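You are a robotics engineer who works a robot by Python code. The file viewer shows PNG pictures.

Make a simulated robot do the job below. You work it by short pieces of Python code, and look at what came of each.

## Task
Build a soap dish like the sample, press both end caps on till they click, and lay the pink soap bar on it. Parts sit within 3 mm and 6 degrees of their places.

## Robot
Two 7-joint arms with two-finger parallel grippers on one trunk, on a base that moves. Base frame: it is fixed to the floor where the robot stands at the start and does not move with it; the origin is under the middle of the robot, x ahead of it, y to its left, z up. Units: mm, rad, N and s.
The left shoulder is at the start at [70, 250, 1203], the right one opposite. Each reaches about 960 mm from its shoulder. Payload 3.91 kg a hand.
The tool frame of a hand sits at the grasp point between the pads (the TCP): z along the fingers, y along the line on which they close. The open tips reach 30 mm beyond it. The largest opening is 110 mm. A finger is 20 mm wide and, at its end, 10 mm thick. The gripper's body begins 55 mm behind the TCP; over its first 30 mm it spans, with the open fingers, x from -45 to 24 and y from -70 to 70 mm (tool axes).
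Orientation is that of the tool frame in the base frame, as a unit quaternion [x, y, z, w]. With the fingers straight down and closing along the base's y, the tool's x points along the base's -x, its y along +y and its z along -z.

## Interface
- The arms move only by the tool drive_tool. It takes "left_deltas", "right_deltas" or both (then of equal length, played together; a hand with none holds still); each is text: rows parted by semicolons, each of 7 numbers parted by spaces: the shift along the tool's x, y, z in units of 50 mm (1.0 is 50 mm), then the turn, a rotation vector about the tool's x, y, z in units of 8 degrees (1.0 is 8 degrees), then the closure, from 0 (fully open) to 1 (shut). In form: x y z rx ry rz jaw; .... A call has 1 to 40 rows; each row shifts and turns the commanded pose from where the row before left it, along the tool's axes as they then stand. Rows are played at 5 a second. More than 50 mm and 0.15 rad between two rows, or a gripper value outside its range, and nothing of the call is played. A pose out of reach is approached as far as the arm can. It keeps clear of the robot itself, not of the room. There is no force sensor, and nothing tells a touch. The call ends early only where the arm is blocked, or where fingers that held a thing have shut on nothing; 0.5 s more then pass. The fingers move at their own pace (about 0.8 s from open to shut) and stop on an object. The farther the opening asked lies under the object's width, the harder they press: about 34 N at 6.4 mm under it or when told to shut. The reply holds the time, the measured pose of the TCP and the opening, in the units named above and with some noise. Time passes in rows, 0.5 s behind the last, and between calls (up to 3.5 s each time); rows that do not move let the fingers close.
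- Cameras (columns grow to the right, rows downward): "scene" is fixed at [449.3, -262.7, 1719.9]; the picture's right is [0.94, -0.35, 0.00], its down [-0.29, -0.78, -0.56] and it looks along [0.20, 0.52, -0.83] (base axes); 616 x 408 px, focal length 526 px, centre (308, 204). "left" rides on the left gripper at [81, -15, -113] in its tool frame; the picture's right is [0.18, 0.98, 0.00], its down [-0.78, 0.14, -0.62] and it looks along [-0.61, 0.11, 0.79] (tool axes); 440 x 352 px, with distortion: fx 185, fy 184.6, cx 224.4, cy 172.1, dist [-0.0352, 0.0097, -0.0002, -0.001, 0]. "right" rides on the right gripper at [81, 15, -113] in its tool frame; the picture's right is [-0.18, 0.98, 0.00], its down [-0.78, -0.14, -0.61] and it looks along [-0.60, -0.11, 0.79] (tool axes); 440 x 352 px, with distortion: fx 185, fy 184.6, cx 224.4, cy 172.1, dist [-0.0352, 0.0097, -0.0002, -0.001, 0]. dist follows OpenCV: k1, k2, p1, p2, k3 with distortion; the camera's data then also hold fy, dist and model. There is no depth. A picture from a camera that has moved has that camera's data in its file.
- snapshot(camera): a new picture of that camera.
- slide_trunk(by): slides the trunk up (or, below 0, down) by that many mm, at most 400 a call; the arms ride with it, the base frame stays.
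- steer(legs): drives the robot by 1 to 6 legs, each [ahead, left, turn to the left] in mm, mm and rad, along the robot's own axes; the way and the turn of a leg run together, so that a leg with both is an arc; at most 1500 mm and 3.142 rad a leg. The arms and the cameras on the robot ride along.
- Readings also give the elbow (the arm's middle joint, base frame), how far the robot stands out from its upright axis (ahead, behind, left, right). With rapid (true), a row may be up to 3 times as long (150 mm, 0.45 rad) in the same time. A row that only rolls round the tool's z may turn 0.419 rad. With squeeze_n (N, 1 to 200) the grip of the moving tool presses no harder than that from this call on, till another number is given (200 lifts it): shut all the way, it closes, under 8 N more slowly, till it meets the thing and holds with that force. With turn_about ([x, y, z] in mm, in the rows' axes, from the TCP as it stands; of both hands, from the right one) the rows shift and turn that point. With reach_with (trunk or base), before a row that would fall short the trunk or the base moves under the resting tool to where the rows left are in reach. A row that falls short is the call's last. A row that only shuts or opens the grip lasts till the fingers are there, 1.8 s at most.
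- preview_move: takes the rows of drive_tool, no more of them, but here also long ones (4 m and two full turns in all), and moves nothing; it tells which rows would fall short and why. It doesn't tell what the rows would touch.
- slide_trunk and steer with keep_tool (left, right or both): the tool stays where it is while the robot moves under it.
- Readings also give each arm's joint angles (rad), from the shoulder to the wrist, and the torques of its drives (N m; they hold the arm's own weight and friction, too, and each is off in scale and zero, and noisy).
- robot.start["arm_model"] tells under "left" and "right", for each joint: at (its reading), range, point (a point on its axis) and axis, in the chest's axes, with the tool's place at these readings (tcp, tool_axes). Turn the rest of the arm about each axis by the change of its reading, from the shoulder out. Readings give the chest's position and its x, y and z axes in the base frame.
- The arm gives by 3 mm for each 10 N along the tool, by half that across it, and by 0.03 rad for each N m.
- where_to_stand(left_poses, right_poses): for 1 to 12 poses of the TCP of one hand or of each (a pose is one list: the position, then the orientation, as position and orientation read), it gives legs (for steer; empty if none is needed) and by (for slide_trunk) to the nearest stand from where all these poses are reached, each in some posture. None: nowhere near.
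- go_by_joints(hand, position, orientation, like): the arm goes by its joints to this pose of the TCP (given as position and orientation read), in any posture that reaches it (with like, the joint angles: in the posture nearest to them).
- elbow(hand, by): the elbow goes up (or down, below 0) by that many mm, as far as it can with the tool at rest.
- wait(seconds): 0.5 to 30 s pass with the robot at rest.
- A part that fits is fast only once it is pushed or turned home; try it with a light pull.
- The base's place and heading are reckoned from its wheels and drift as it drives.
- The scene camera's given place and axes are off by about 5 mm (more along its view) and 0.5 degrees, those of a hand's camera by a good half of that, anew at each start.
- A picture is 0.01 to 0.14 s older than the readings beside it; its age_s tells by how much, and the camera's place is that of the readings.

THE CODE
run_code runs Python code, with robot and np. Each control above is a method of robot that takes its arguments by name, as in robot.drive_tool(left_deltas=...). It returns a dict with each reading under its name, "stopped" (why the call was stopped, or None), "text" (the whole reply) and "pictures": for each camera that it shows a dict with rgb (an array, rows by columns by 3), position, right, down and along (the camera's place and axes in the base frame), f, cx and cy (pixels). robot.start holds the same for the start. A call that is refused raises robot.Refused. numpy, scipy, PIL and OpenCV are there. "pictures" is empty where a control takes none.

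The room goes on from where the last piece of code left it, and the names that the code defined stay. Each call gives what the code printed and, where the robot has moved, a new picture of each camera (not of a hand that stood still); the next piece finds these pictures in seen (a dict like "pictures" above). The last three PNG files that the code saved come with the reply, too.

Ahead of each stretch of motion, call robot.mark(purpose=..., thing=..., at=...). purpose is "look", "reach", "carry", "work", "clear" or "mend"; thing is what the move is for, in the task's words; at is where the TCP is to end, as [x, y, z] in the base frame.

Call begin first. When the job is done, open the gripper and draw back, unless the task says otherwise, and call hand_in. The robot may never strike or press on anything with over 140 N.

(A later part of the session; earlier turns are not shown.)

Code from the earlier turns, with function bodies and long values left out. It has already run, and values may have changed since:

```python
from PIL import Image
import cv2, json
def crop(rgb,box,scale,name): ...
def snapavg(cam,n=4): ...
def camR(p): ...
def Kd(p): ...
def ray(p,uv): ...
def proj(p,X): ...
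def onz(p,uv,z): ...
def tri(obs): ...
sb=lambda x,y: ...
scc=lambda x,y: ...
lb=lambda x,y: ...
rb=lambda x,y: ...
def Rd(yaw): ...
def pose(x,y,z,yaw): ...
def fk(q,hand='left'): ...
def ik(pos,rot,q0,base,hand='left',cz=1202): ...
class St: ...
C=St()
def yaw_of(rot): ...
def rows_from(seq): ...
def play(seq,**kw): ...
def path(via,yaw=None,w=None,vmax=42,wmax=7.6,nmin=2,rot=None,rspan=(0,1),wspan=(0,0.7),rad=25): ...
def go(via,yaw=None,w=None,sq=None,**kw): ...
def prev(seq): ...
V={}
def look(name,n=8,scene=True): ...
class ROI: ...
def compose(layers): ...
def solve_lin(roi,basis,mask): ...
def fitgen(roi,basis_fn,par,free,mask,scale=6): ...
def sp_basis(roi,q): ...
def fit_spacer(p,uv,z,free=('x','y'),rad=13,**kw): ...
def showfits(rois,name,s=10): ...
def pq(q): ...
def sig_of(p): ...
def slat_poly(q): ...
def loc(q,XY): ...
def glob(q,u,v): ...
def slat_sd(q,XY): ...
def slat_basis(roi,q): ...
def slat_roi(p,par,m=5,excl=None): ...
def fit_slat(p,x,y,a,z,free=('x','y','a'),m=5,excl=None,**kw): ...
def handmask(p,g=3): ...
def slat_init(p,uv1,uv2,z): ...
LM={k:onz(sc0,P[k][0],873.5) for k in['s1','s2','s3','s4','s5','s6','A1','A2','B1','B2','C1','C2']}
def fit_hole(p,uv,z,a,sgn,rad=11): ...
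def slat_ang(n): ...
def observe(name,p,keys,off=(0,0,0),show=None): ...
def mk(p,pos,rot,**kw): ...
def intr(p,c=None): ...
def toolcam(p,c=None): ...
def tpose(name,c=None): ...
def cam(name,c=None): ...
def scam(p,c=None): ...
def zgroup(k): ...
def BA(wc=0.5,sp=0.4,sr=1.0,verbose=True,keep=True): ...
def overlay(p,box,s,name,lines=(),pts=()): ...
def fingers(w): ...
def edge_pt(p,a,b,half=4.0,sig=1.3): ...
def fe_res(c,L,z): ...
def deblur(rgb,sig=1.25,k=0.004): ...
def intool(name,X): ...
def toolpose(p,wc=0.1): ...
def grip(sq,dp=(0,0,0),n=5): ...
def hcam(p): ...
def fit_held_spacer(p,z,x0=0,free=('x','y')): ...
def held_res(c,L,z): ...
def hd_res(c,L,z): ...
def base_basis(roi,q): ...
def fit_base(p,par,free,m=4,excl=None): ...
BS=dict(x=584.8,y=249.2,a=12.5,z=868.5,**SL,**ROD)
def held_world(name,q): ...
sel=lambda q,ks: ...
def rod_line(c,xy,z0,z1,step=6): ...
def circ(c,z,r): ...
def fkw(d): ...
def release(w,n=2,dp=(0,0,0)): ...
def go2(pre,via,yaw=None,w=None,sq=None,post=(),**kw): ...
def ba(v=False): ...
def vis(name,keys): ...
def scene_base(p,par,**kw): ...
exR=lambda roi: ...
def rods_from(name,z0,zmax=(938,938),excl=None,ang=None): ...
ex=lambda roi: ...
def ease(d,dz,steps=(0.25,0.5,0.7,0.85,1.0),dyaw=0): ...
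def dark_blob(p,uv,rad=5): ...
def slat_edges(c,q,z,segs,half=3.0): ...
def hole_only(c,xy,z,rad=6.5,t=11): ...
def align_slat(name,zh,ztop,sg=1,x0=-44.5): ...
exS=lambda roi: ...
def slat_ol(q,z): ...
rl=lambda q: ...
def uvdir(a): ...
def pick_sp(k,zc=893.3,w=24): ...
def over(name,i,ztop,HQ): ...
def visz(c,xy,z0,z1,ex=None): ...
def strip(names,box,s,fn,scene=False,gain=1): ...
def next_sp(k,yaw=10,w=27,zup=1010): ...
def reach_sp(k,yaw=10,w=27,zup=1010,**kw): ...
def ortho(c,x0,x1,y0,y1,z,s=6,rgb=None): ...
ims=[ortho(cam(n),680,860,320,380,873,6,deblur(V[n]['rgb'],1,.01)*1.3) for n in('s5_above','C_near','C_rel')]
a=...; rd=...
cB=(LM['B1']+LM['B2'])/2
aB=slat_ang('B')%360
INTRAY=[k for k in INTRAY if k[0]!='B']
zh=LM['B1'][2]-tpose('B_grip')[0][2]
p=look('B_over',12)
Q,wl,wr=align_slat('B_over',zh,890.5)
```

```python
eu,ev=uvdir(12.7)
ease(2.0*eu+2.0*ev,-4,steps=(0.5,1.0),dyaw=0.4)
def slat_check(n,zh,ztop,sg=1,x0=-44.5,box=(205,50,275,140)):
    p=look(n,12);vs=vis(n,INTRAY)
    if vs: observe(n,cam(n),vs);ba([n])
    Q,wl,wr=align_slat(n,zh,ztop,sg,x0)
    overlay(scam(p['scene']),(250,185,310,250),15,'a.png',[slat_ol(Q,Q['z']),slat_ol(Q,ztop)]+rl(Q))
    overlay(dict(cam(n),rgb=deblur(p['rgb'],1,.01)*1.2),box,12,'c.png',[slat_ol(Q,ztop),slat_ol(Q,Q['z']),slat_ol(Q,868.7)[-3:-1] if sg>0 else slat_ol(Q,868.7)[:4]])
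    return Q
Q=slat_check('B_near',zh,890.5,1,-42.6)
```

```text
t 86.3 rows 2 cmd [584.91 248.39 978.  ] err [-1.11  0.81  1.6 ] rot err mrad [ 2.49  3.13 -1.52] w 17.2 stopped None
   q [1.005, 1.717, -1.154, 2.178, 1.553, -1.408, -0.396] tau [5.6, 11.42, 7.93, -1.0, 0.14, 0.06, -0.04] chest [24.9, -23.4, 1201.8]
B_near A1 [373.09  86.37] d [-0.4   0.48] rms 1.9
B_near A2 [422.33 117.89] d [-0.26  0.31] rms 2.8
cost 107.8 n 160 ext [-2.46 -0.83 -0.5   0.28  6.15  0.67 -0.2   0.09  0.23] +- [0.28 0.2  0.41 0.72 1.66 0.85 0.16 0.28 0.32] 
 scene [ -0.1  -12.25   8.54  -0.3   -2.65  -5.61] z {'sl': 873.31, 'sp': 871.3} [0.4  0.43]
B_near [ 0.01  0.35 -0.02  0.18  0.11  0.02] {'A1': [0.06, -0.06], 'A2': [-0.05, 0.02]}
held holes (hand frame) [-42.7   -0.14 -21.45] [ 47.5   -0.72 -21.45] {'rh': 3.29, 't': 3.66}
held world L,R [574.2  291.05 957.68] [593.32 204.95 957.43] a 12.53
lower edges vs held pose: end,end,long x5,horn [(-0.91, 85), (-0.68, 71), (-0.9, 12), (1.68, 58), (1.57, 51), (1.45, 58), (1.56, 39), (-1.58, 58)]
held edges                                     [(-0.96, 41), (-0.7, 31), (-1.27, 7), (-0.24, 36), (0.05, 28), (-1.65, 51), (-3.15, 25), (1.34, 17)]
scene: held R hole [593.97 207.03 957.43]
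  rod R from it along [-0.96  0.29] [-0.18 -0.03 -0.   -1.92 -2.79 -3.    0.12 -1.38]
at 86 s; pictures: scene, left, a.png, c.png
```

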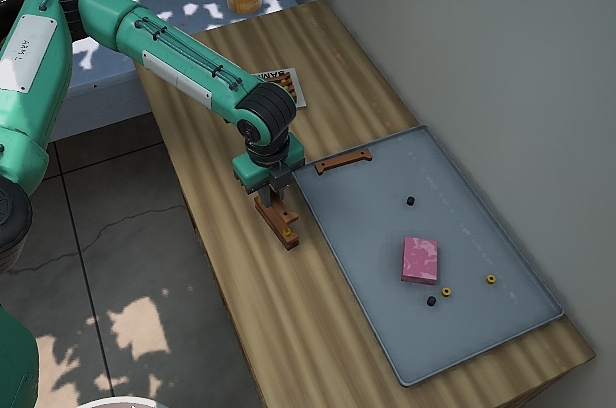

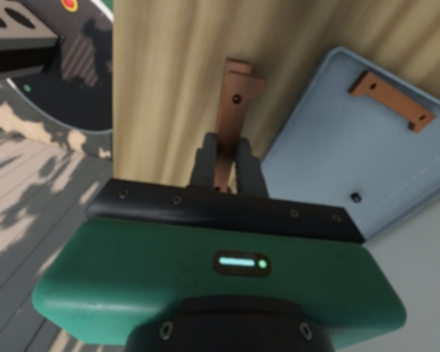

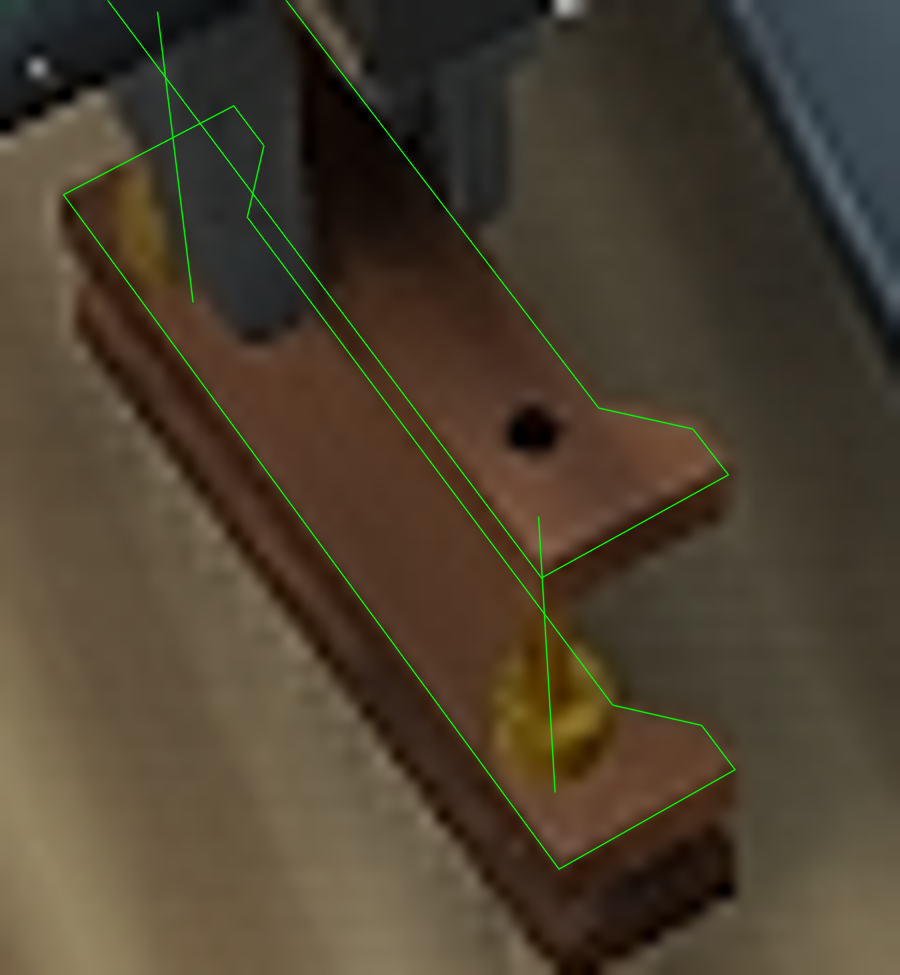

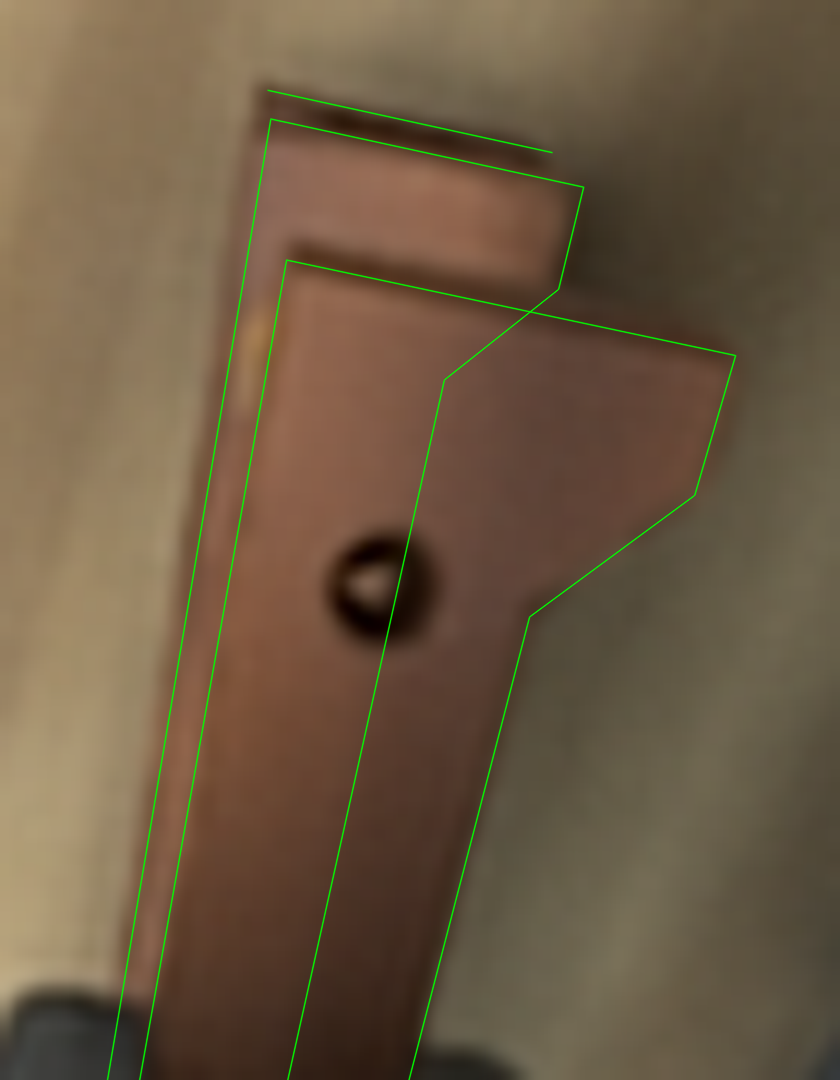

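```python
ease(-0.55*eu-0.3*ev,-12,dyaw=0.2)
p=look('B_in',8)
strip(['B_near','B_in'],(200,50,280,200),6,'a.png',gain=1.2)
strip(['B_near','B_in'],(250,185,310,255),10,'c.png',True)
```

```text
t 87.8 rows 5 cmd [584.44 247.98 966.  ] err [-0.64  0.82 -0.1 ] rot err mrad [0.92 4.38 0.61] w 17.2 stopped None
   q [0.986, 1.709, -1.171, 2.173, 1.532, -1.381, -0.382] tau [5.35, 13.27, 7.98, -0.35, 0.15, 0.0, -0.05] chest [24.9, -23.3, 1201.8]
at 88 s; pictures: scene, left, a.png, c.png
```

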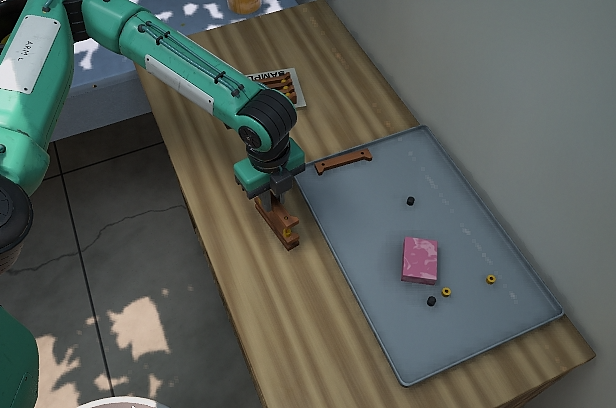

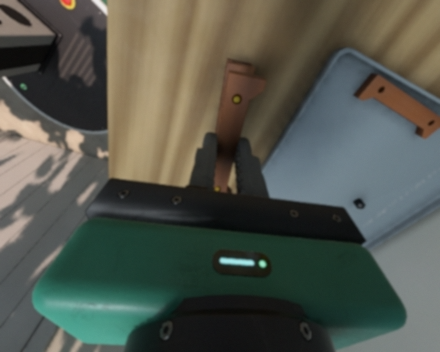

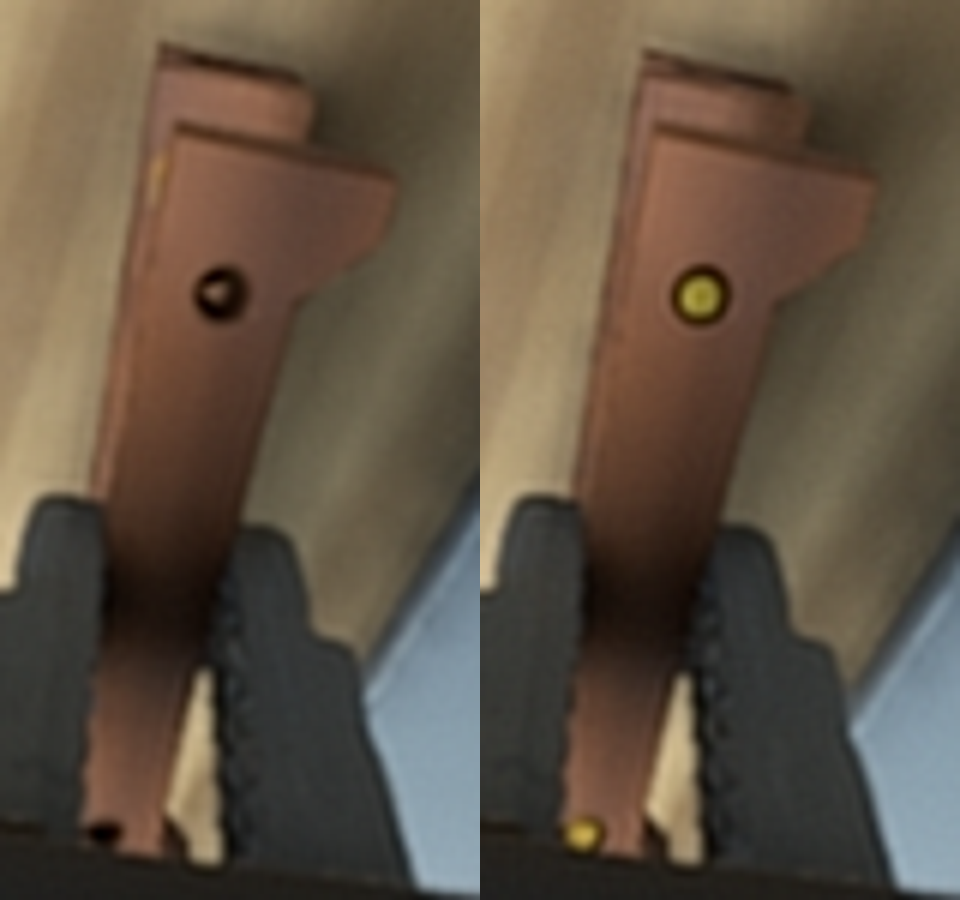

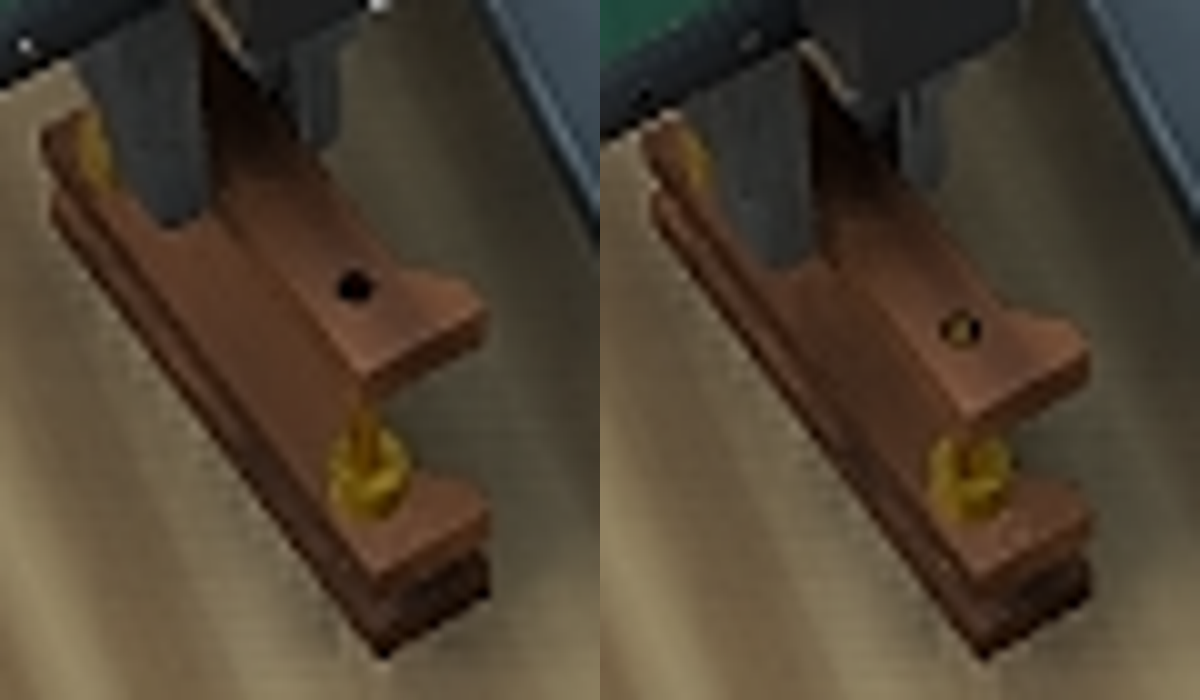

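```python
go([(C.p[0]+0.3,C.p[1],935.5)],vmax=13)
assert C.last['stopped'] is None and abs(C.last['left_position'][2]-C.p[2])<3
robot.mark(purpose="clear",thing="slat",at=[584,248,990])
play(release(28,1))
p=look('B_rel',8)
crop(deblur(p['rgb'],1,.01),(170,50,300,210),5,'c.png')
reach_sp('s4',yaw=5,rspan=(0.15,0.92))
crop(deblur(V['s4_above']['rgb'],1,.01),(100,0,440,220),3,'b.png')
```

```text
t 88.9 rows 4 cmd [584.74 247.98 935.5 ] err [-2.04  0.32 -0.6 ] rot err mrad [0.92 4.38 0.61] w 17.2 stopped None
   q [0.941, 1.688, -1.211, 2.157, 1.48, -1.312, -0.372] tau [6.26, 13.14, 8.36, -0.22, 0.1, 0.0, -0.02] chest [24.9, -23.3, 1201.8]
t 89.5 rows 1 cmd [584.74 247.98 935.5 ] err [-1.94  0.42 -0.7 ] rot err mrad [-2.48 -3.13  0.61] w 28.1 stopped None
   q [0.941, 1.691, -1.213, 2.161, 1.477, -1.302, -0.372] tau [5.91, 12.84, 8.08, -0.98, 0.31, -0.08, -0.15] chest [24.8, -23.4, 1201.8]
t 94.2 rows 18 cmd [909.71  -2.38 922.  ] err [-0.41  0.58  0.  ] rot err mrad [ 0.    0.   -1.23] w 28.1 stopped None
   q [1.286, 0.562, -1.103, 0.744, 1.176, -1.593, 0.675] tau [26.81, 5.42, 5.75, 2.37, 0.21, -0.11, -0.02] chest [26.4, -25.0, 1201.7]
s4_above s3 [268.9   26.16] d [ 1.42 -2.01] rms 6.7
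s4_above s4 [226.49 133.96] d [ 0.84 -1.04] rms 2.6
cost 113.8 n 164 ext [-2.5  -0.85 -0.49 -0.06  5.84  1.07 -0.21  0.06  0.33] +- [0.28 0.2  0.41 0.7  1.59 0.79 0.15 0.27 0.32] 
 scene [ -0.17 -12.64   6.87   0.98  -2.88  -5.89] z {'sl': 873.44, 'sp': 871.52} [0.4  0.42]
s4_above [ 0.78 -0.32 -0.05 -0.08 -0.24  0.11] {'s3': [-0.04, 0.03], 's4': [-0.01, 0.01]}
[ 1.03  0.4  49.92]
at 94 s; pictures: scene, left, c.png, a.png, b.png
```

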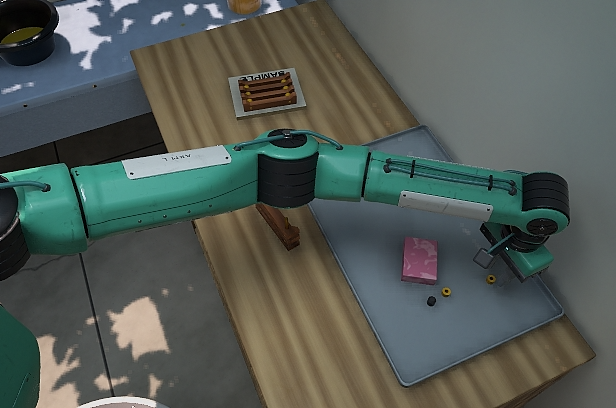

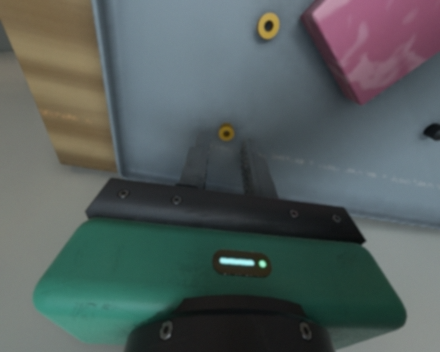

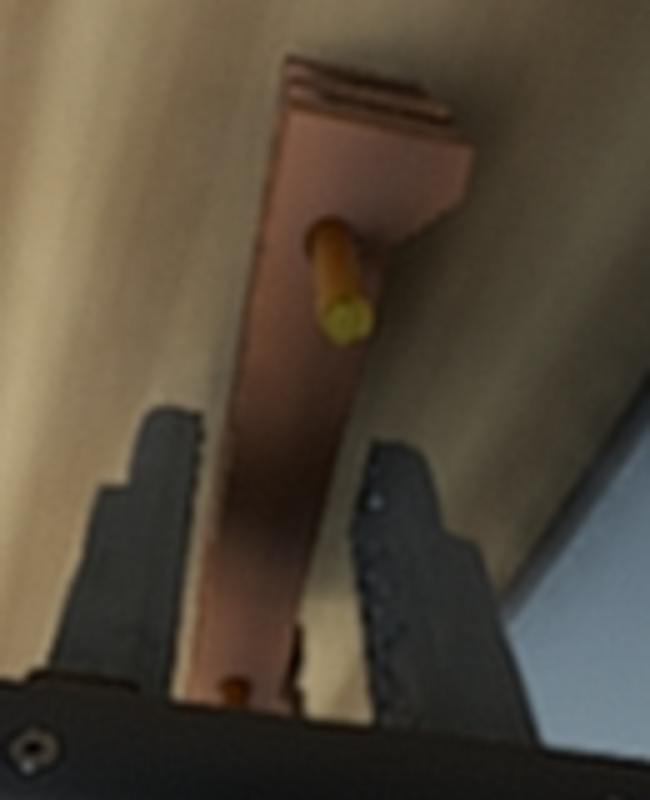

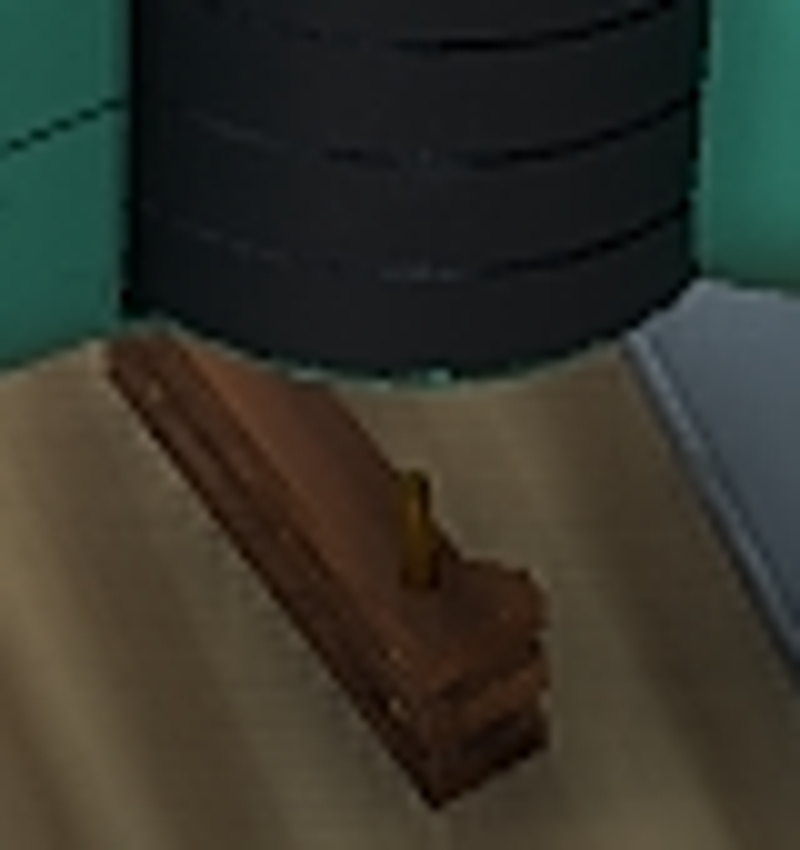

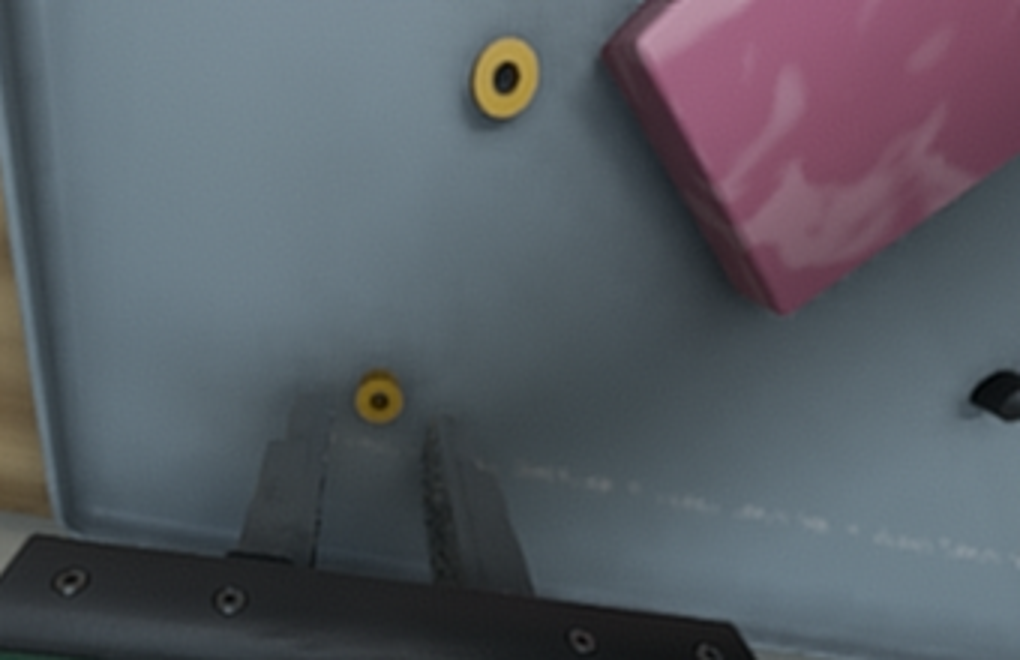

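```python
def rods_from2(name,zr,excl=None,ang=None):
    c=cam(name)
    q_,roi=fit_base(c,BS,('x','y','a'),excl=excl);print(' basefit',sel(q_,('a','rods','rms')))
    if ang is not None: q_['a']=ang
    for it in range(2):
        A=[];b=[]
        for s,(z0,z1) in zip((1,-1),zr):
            xy=glob(q_,0,s*44.1);n,o=rod_line(c,xy,z0,z1,step=3)
            A.append(n);b.append(np.median(o[-5:,1]))
            if it: print('  ',s,n,o[:,1])
        d=np.linalg.solve(A,b);q_['x']+=d[0];q_['y']+=d[1]
    return np.array([glob(q_,0,s*44.1) for s in(1,-1)]),q_['a']
def over(name,i,ztop,HQ):
    p=look(name,12);vs=vis(name,INTRAY)
    if vs: observe(name,cam(name),vs);ba([name])
    hw=held_world(name,HQ);r0_=[glob(BS,0,s*44.1) for s in(1,-1)];BS.update(z=ztop,H=943-ztop)
    def ex(roi):
        u,v=loc(BS,roi.at(ztop-8))
        return roi.down(np.maximum.reduce([roi.cyl(hw[:2],hw[2]-11,hw[2],9),roi.cyl(r0_[1-i],ztop,ztop+11,10)*HQ.get('other',0),(u<-9)*1.]),.1)>.5
    zr=[(ztop+(19 if HQ.get('other') else 10),940)]*2;zr[i]=(ztop+3,min(938,hw[2]-10-20))
    rd,a=rods_from2(name,zr,ex);print(rd,hw,'need',rd[i]-hw[:2])
    BS.update(x=rd[:,0].mean(),y=rd[:,1].mean(),a=a)
    print('held now',sel(fit_held_spacer(p,HQ['z'],0)[0],'xy'))
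    overlay(dict(cam(name),rgb=deblur(p['rgb'],1,.01)),(100,70,270,180) if i==0 else (190,85,340,185),7,'b.png',[circ(hw,hw[2],7),circ(hw,hw[2]-10,7)]+[circ(x,z,2.5) for x in rd for z in(ztop,943)])
    return rd[i]-hw[:2],rd
HQ=pick_sp('s4')
assert 11<C.last['left_gripper_width']<15
tgt=np.array([574.0,291.0])-HQ['x']*uvdir(13)[0]
robot.mark(purpose="carry",thing="yellow spacer",at=[float(tgt[0]),float(tgt[1]),948])
go([(C.p[0],C.p[1],985),(*tgt,1022),(*tgt,986)],yaw=13,vmax=42,rad=30)
need,rd=over('s4_over',0,912.5,HQ)
```

```text
t 95.1 rows 3 cmd [908.88  -2.14 893.3 ] err [1.32 1.14 1.3 ] rot err mrad [ 0.    0.   -1.23] w 24.2 stopped None
   q [1.264, 0.552, -1.133, 0.714, 1.196, -1.543, 0.665] tau [24.92, 4.75, 5.47, 0.83, 0.23, -0.01, -0.15] chest [26.2, -25.0, 1203.2]
t 96.0 rows 1 cmd [908.88  -2.14 893.3 ] err [1.02 1.14 1.3 ] rot err mrad [ 0.    0.   -3.23] w 13.4 stopped None
   q [1.262, 0.553, -1.133, 0.716, 1.196, -1.543, 0.665] tau [23.46, 4.52, 4.6, 1.46, 0.34, -0.2, -0.2] chest [26.0, -25.1, 1203.1]
s4_grip s3 [275.82  26.76] d [0.69 2.26] rms 7.3
cost 118.7 n 166 ext [-2.42 -0.94 -0.51  0.09  5.81  0.57 -0.15 -0.    0.26] +- [0.27 0.19 0.41 0.7  1.59 0.76 0.15 0.27 0.31] 
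 scene [ -0.25 -12.23   7.12   0.36  -3.23  -5.5 ] z {'sl': 873.42, 'sp': 871.47} [0.4  0.41]
s4_grip [-0.61 -0.57 -0.07 -0.07  0.04  0.27] {'s3': [-0.03, -0.04]}
{'x': -0.22, 'y': 0.23, 'z': -23.08} from world [-0.04 -0.4  23.08]
t 100.7 rows 19 cmd [574.21 291.05 986.  ] err [-1.81  0.25  0.2 ] rot err mrad [-0.68  5.96  1.49] w 13.4 stopped None
   q [0.958, 1.843, -1.147, 2.176, 1.604, -1.34, 1.061] tau [3.41, 12.9, 8.07, -1.7, 0.1, -0.08, -0.1] chest [25.3, -23.3, 1202.9]
 basefit {'a': 13.3, 'rods': [[574.01, 291.74], [594.26, 206.1]], 'rms': 5.69}
   1 [-0.4   0.91] [-0.03 -0.03 -0.12 -0.18 -0.15]
   -1 [0.48 0.88] [ 0.21  0.03 -0.06 -0.12 -0.21]
[[575.64 291.34]
 [595.93 205.5 ]] [572.26 291.14 962.74] need [3.38 0.2 ]
held now {'x': 0.29, 'y': -0.26}
at 101 s; pictures: scene, left, b.png
```

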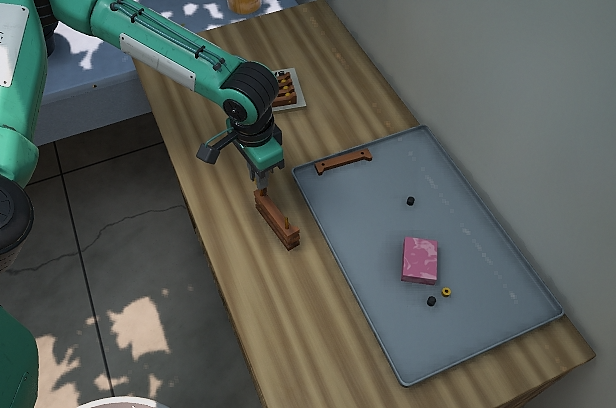

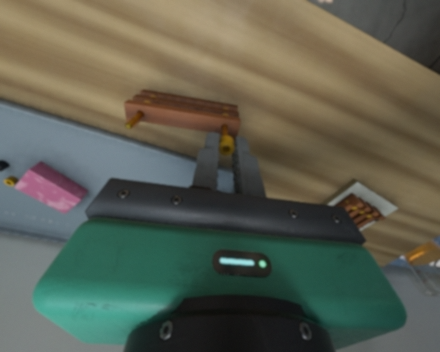

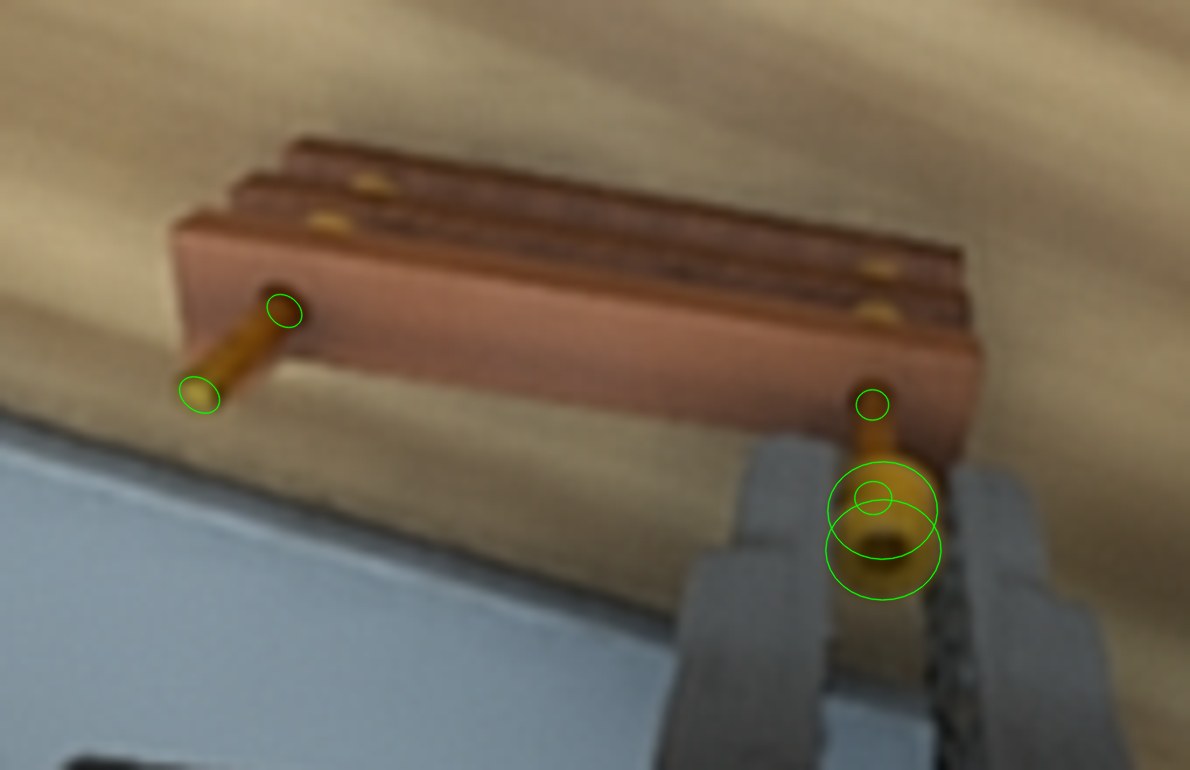

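```python
ease((2.5,0.3),-6.5,steps=(0.5,1.0))
need,rd=over('s4_near',0,912.5,HQ)
```

```text
t 101.5 rows 2 cmd [576.71 291.35 979.5 ] err [-1.41  0.55 -0.3 ] rot err mrad [-0.68  5.96  1.49] w 13.4 stopped None
   q [0.948, 1.834, -1.157, 2.166, 1.593, -1.326, 1.059] tau [3.8, 13.12, 7.74, -1.31, 0.22, 0.04, 0.0] chest [25.3, -23.3, 1202.9]
 basefit {'a': 13.24, 'rods': [[574.35, 292.17], [594.5, 206.51]], 'rms': 5.28}
   1 [-0.42  0.91] [-0.03 -0.   -0.15]
   -1 [0.5  0.87] [ 0.27  0.06 -0.03 -0.12 -0.24]
[[575.52 292.03]
 [595.72 206.17]] [575.28 292.05 955.8 ] need [ 0.23 -0.03]
held now {'x': 0.26, 'y': -0.27}
at 102 s; pictures: scene, left, b.png
```

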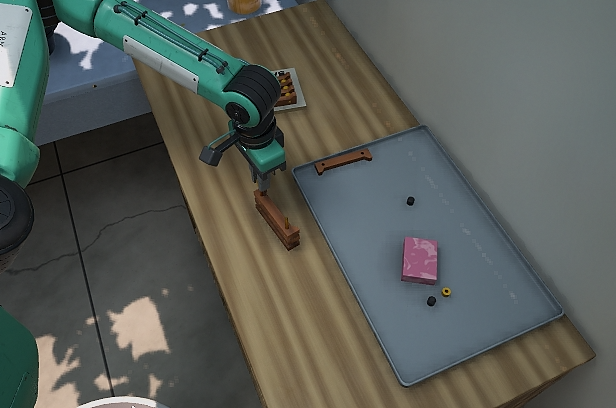

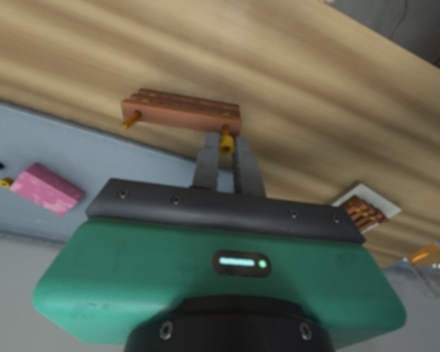

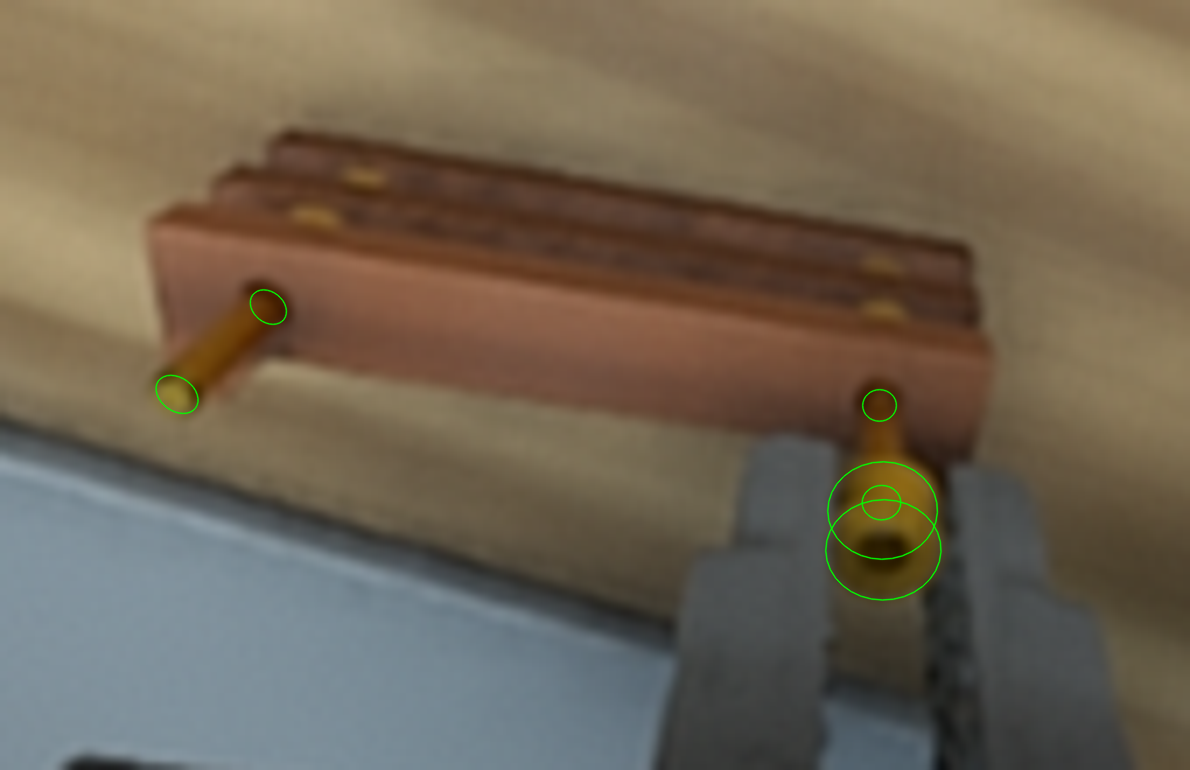

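```python
def thread(name,d,dz,zend,HQ,xref):
    ease(d,dz,steps=(0.25,0.5,0.75,1.0))
    p=look(name+'_in',6);q_=fit_held_spacer(p,HQ['z'],0)[0];print(sel(q_,'xy'))
    assert abs(q_['x']-xref)<1.2 and C.last['left_position'][2]-C.p[2]<2, 'not entered'
    go([(C.p[0],C.p[1],zend)],vmax=13)
    p=look(name+'_down',6);q_=fit_held_spacer(p,HQ['z'],0)[0];print(sel(q_,'xy'))
    strip([name+'_in',name+'_down'],(200,112,255,185),8,'c.png',gain=1.3)
    assert abs(q_['x']-xref)<1.6 and C.last['left_position'][2]-C.p[2]<3, 'not home'
thread('s4',(0,0),-9,947.3,HQ,0.26)
next_sp('s3',yaw=-24,w=26,zup=1005)
p=V['s3_above']
Image.fromarray(ortho(cam('s3_above'),760,870,-40,60,871.5,8,deblur(p['rgb'],1,.01)*1.2)).save('b.png')
```

```text
t 102.6 rows 4 cmd [576.71 291.35 970.5 ] err [-0.91  1.15  0.8 ] rot err mrad [-0.45  3.97  1.49] w 13.3 stopped None
   q [0.937, 1.829, -1.169, 2.162, 1.58, -1.307, 1.061] tau [4.04, 13.22, 8.06, -1.47, 0.19, 0.16, -0.13] chest [25.4, -23.3, 1202.9]
{'x': 0.29, 'y': -0.37}
t 103.6 rows 2 cmd [576.71 291.35 947.3 ] err [-2.41  0.05  0.4 ] rot err mrad [-3.75 -2.44 -2.49] w 12.9 stopped None
   q [0.908, 1.815, -1.211, 2.159, 1.536, -1.241, 1.075] tau [4.85, 14.64, 8.59, -0.88, 0.31, -0.08, -0.19] chest [25.2, -23.3, 1202.9]
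{'x': -0.0, 'y': 0.17}
t 104.2 rows 1 cmd [576.71 291.35 947.3 ] err [-2.01 -1.05 -1.5 ] rot err mrad [ 4.43 -3.52 -2.49] w 28.0 stopped None
   q [0.906, 1.813, -1.208, 2.162, 1.527, -1.246, 1.084] tau [4.36, 13.93, 8.07, -0.91, 0.23, -0.01, -0.11] chest [25.4, -23.4, 1202.9]
t 107.8 rows 16 cmd [821.54   4.57 930.  ] err [-1.74 -1.07 -1.1 ] rot err mrad [ 0.42  1.96 -0.23] w 28.0 stopped None
   q [1.187, 0.782, -1.119, 1.272, 1.262, -1.649, 0.468] tau [23.29, 7.08, 8.55, 1.9, 0.15, -0.03, -0.03] chest [26.5, -25.7, 1202.4]
s3_above s3 [226.53 132.31] d [-0.58 -0.59] rms 3.5
cost 121.3 n 168 ext [-2.42 -0.92 -0.53  0.04  5.89  0.82 -0.16 -0.01  0.26] +- [0.27 0.19 0.41 0.69 1.59 0.74 0.15 0.27 0.31] 
 scene [ -0.33 -12.4    6.93   0.67  -3.19  -5.7 ] z {'sl': 873.44, 'sp': 871.49} [0.4  0.41]
s3_above [ 0.5   0.34  0.2   0.1  -0.14  0.  ] {'s3': [0.05, 0.05]}
[-0.81  0.94 57.5 ]
at 108 s; pictures: scene, left, c.png, a.png, b.png
```

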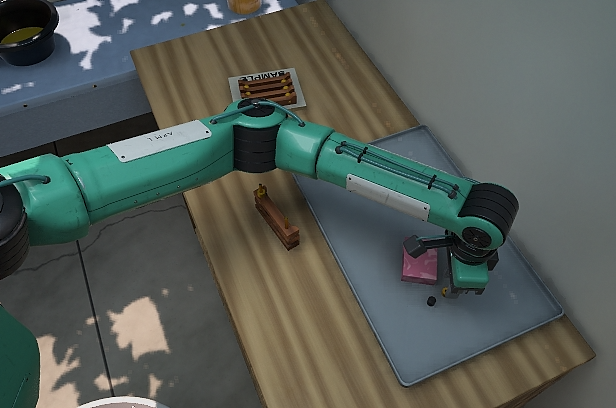

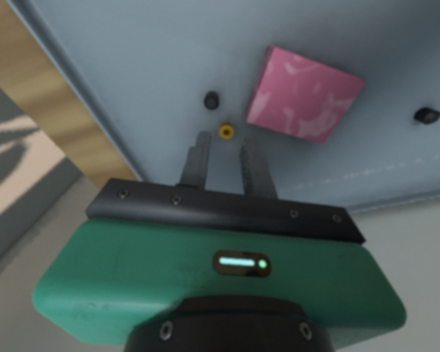

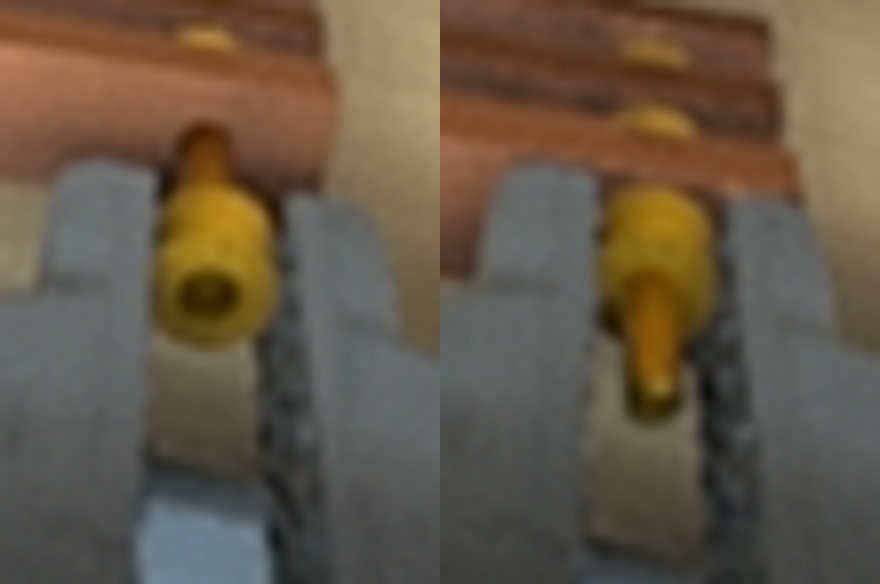

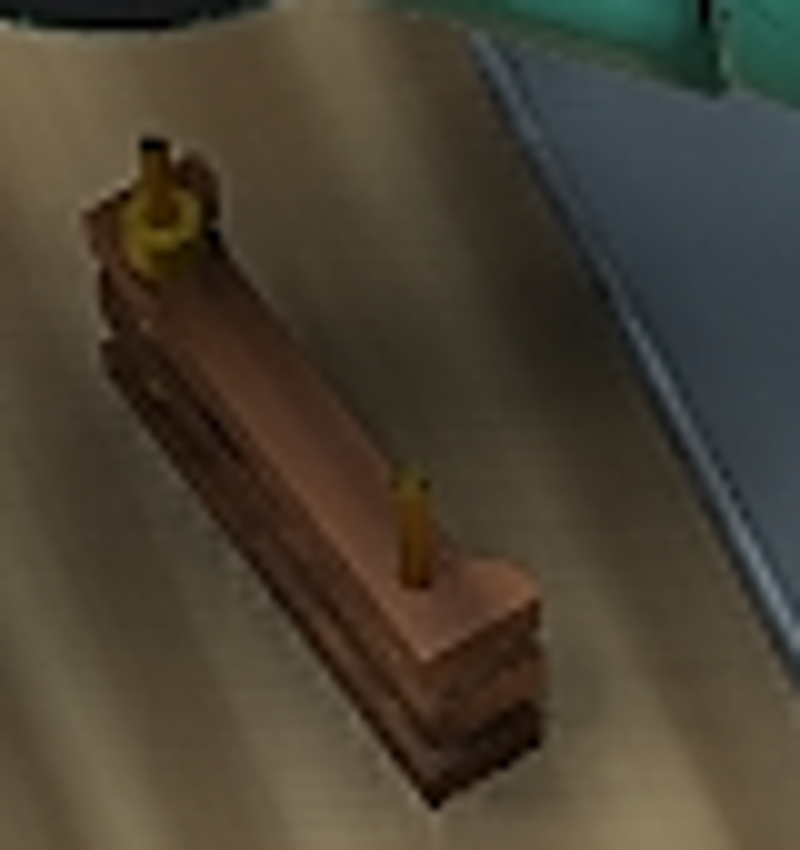

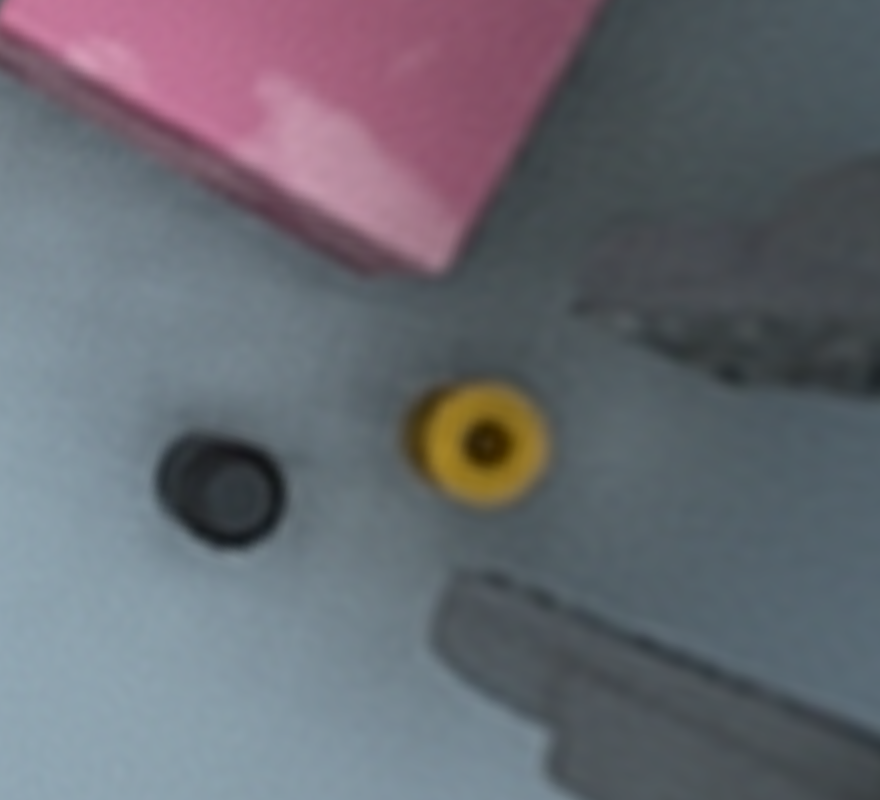

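```python
HQ=pick_sp('s3',zc=894.2,w=23);HQ['other']=1
assert 11<C.last['left_gripper_width']<15
tgt=np.array([595.6,205.4])-HQ['x']*uvdir(13)[0]
robot.mark(purpose="carry",thing="yellow spacer",at=[float(tgt[0]),float(tgt[1]),948])
go([(C.p[0],C.p[1],990),(*tgt,1022),(*tgt,983)],yaw=13,vmax=40,rad=30)
need,rd=over('s3_over',1,912.5,HQ)
```

```text
t 108.9 rows 4 cmd [822.35   4.94 894.2 ] err [-0.55 -0.44  0.7 ] rot err mrad [-1.12  4.33 -0.23] w 24.0 stopped None
   q [1.141, 0.768, -1.124, 1.236, 1.241, -1.595, 0.449] tau [23.55, 6.85, 7.88, 1.98, 0.11, 0.02, -0.14] chest [26.4, -25.6, 1202.5]
t 110.2 rows 1 cmd [822.35   4.94 894.2 ] err [-0.75 -0.24  0.7 ] rot err mrad [ 1.96 -0.42 -0.23] w 13.0 stopped None
   q [1.141, 0.768, -1.124, 1.239, 1.234, -1.597, 0.45] tau [22.58, 6.51, 8.11, 1.96, 0.37, 0.1, -0.09] chest [26.3, -25.7, 1202.4]
{'x': -0.62, 'y': 0.15, 'z': -22.94} from world [ 0.28 -0.64 22.94]
t 113.6 rows 15 cmd [596.21 205.54 983.  ] err [-2.21 -0.44  0.  ] rot err mrad [ 3.75  2.44 -4.47] w 12.9 stopped None
   q [0.923, 1.59, -1.014, 2.168, 1.527, -1.491, 1.278] tau [7.49, 12.68, 8.44, -0.82, 0.16, 0.01, -0.06] chest [24.8, -24.7, 1202.9]
 basefit {'a': 12.81, 'rods': [[574.12, 291.36], [593.62, 205.55]], 'rms': 3.82}
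   1 [-0.91  0.41] [ 0.03 -0.18]
   -1 [-0.42  0.91] [-0.09  0.03  0.09  0.06]
[[574.74 291.95]
 [594.29 205.94]] [593.31 205.58 960.24] need [0.98 0.37]
held now {'x': -0.23, 'y': 0.1}
at 114 s; pictures: scene, left, b.png
```

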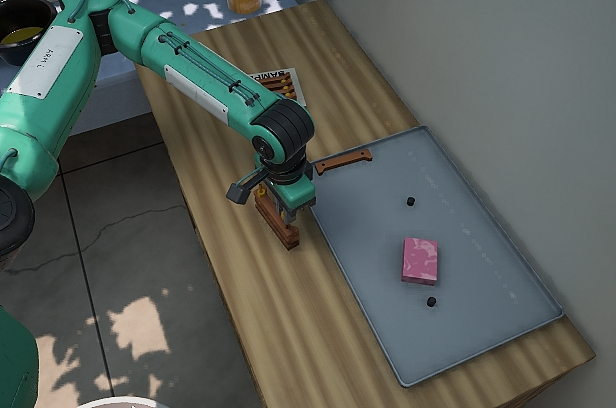

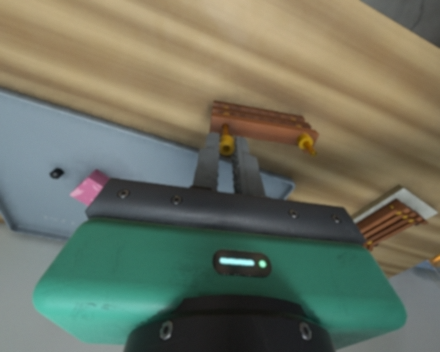

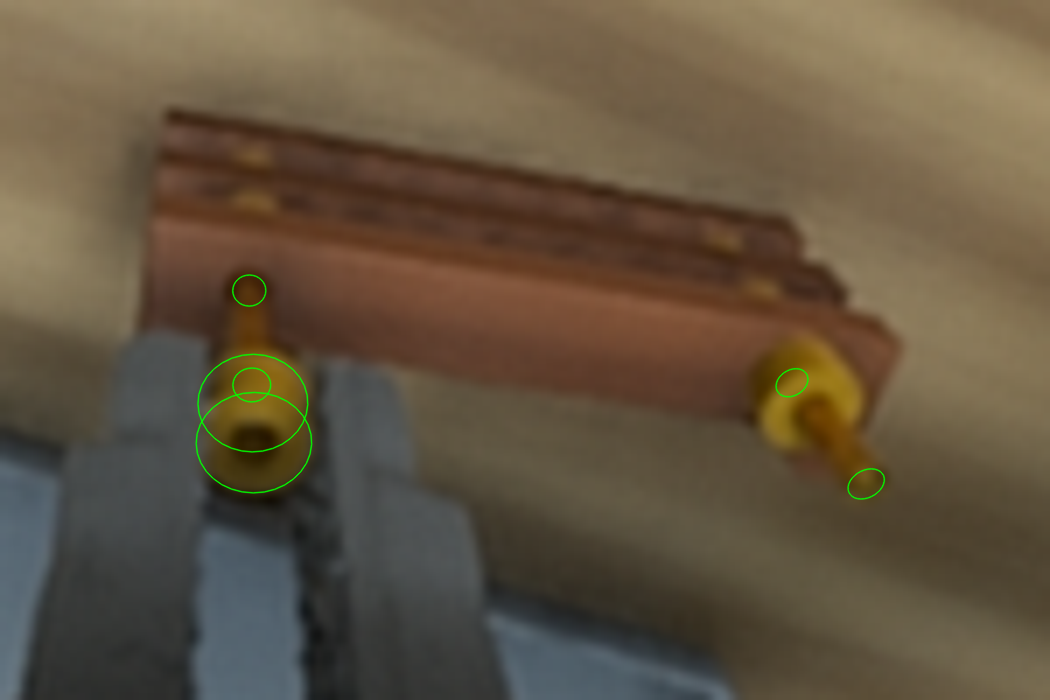

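```python
thread('s3',(0.6,0.3),-13,947.3,HQ,-0.23)
robot.mark(purpose="clear",thing="yellow spacer",at=[float(C.p[0]),float(C.p[1]),990])
play(release(27,1))
p=look('s3_rel',10)
rd,a=rods_from2('s3_rel',[(931,940)]*2,lambda roi:roi.down(np.maximum.reduce([roi.cyl(rd[0],912,924,10),roi.cyl(rd[1],912,924,10),(loc(BS,roi.at(904.5))[0]<-9)*1.]),.1)>.5);print(rd)
overlay(dict(cam('s3_rel'),rgb=deblur(p['rgb'],1,.01)),(190,100,360,190),7,'b.png',[circ(x,z,7) for x in rd for z in(912.5,922.5)]+[circ(x,943,2.5) for x in rd]+[slat_ol(dict(BS,x=rd[:,0].mean(),y=rd[:,1].mean(),a=a),z) for z in(912.5,)])
cA=(LM['A1']+LM['A2'])/2;aA=slat_ang('A');print(cA,aA)
robot.mark(purpose="reach",thing="slat",at=[float(cA[0]),float(cA[1]-17),902])
go([(C.p[0],C.p[1],1005),(cA[0],cA[1]-17,975),(cA[0],cA[1]-17,914)],yaw=aA+90,w=27,vmax=40,rad=30,rspan=(0.2,0.95))
p=look('A_above',10)
observe('A_above',cam('A_above'),vis('A_above',INTRAY));ba(['A_above']);print(intool('A_above',LM['A1']),intool('A_above',LM['A2']))
crop(p['scene']['rgb'],(245,170,325,255),10,'a.png')
crop(deblur(p['rgb'],1,.01),(170,40,330,200),6,'c.png')
```

```text
t 114.9 rows 4 cmd [596.81 205.84 970.  ] err [-1.71  0.26  0.4 ] rot err mrad [ 5.73  2.67 -4.47] w 12.9 stopped None
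   q [0.902, 1.583, -1.028, 2.162, 1.506, -1.464, 1.279] tau [7.86, 13.11, 8.09, -1.0, 0.17, 0.07, -0.14] chest [24.9, -24.7, 1202.9]
{'x': -0.1, 'y': 0.04}
t 115.6 rows 2 cmd [596.81 205.84 947.3 ] err [-2.31  0.66  0.3 ] rot err mrad [ 1.53  4.2  -2.49] w 12.9 stopped None
   q [0.867, 1.574, -1.058, 2.154, 1.466, -1.414, 1.285] tau [8.33, 13.36, 8.48, -0.58, 0.2, 0.04, -0.15] chest [25.1, -24.6, 1202.9]
{'x': -0.52, 'y': -0.29}
t 116.1 rows 1 cmd [596.81 205.84 947.3 ] err [-2.31  0.56  0.  ] rot err mrad [ 1.53  4.2  -2.49] w 26.8 stopped None
   q [0.866, 1.574, -1.058, 2.154, 1.466, -1.414, 1.283] tau [8.15, 13.57, 8.3, -0.25, 0.3, 0.03, -0.09] chest [25.0, -24.7, 1202.9]
 basefit {'a': 12.84, 'rods': [[573.92, 290.42], [593.47, 204.62]], 'rms': 3.46}
   1 [-0.91  0.41] [-0. -0. -0.]
   -1 [-0.42  0.91] [ 0.06  0.06 -0.06]
[[574.73 292.26]
 [594.33 206.26]]
[767.14 344.68 873.44] -90.89005595479566
t 118.7 rows 11 cmd [767.14 327.68 914.  ] err [-1.84  0.62  0.8 ] rot err mrad [4.05 5.97 1.53] w 26.8 stopped None
   q [0.901, 1.428, -1.052, 1.482, 1.492, -1.419, 0.492] tau [11.97, 16.21, 9.08, -0.49, 0.17, 0.05, -0.05] chest [25.7, -23.8, 1203.4]
A_above A1 [254.82  96.04] d [-0.54  0.7 ] rms 2.0
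A_above A2 [232.39 179.2 ] d [-0.48  0.36] rms 1.4
cost 123.3 n 172 ext [-2.37 -0.93 -0.55  0.13  5.94  1.06 -0.14 -0.06  0.22] +- [0.27 0.18 0.41 0.68 1.58 0.73 0.15 0.26 0.31] 
 scene [ -0.44 -12.2    6.86   0.58  -3.26  -5.94] z {'sl': 873.49, 'sp': 871.53} [0.39 0.41]
A_above [-0.46  0.28 -0.06  0.05  0.04  0.17] {'A1': [-0.01, -0.04], 'A2': [0.05, 0.01]}
[42.22 15.88 41.06] [-46.1   15.69  40.61]
at 119 s; pictures: scene, left, b.png, a.png, c.png
```

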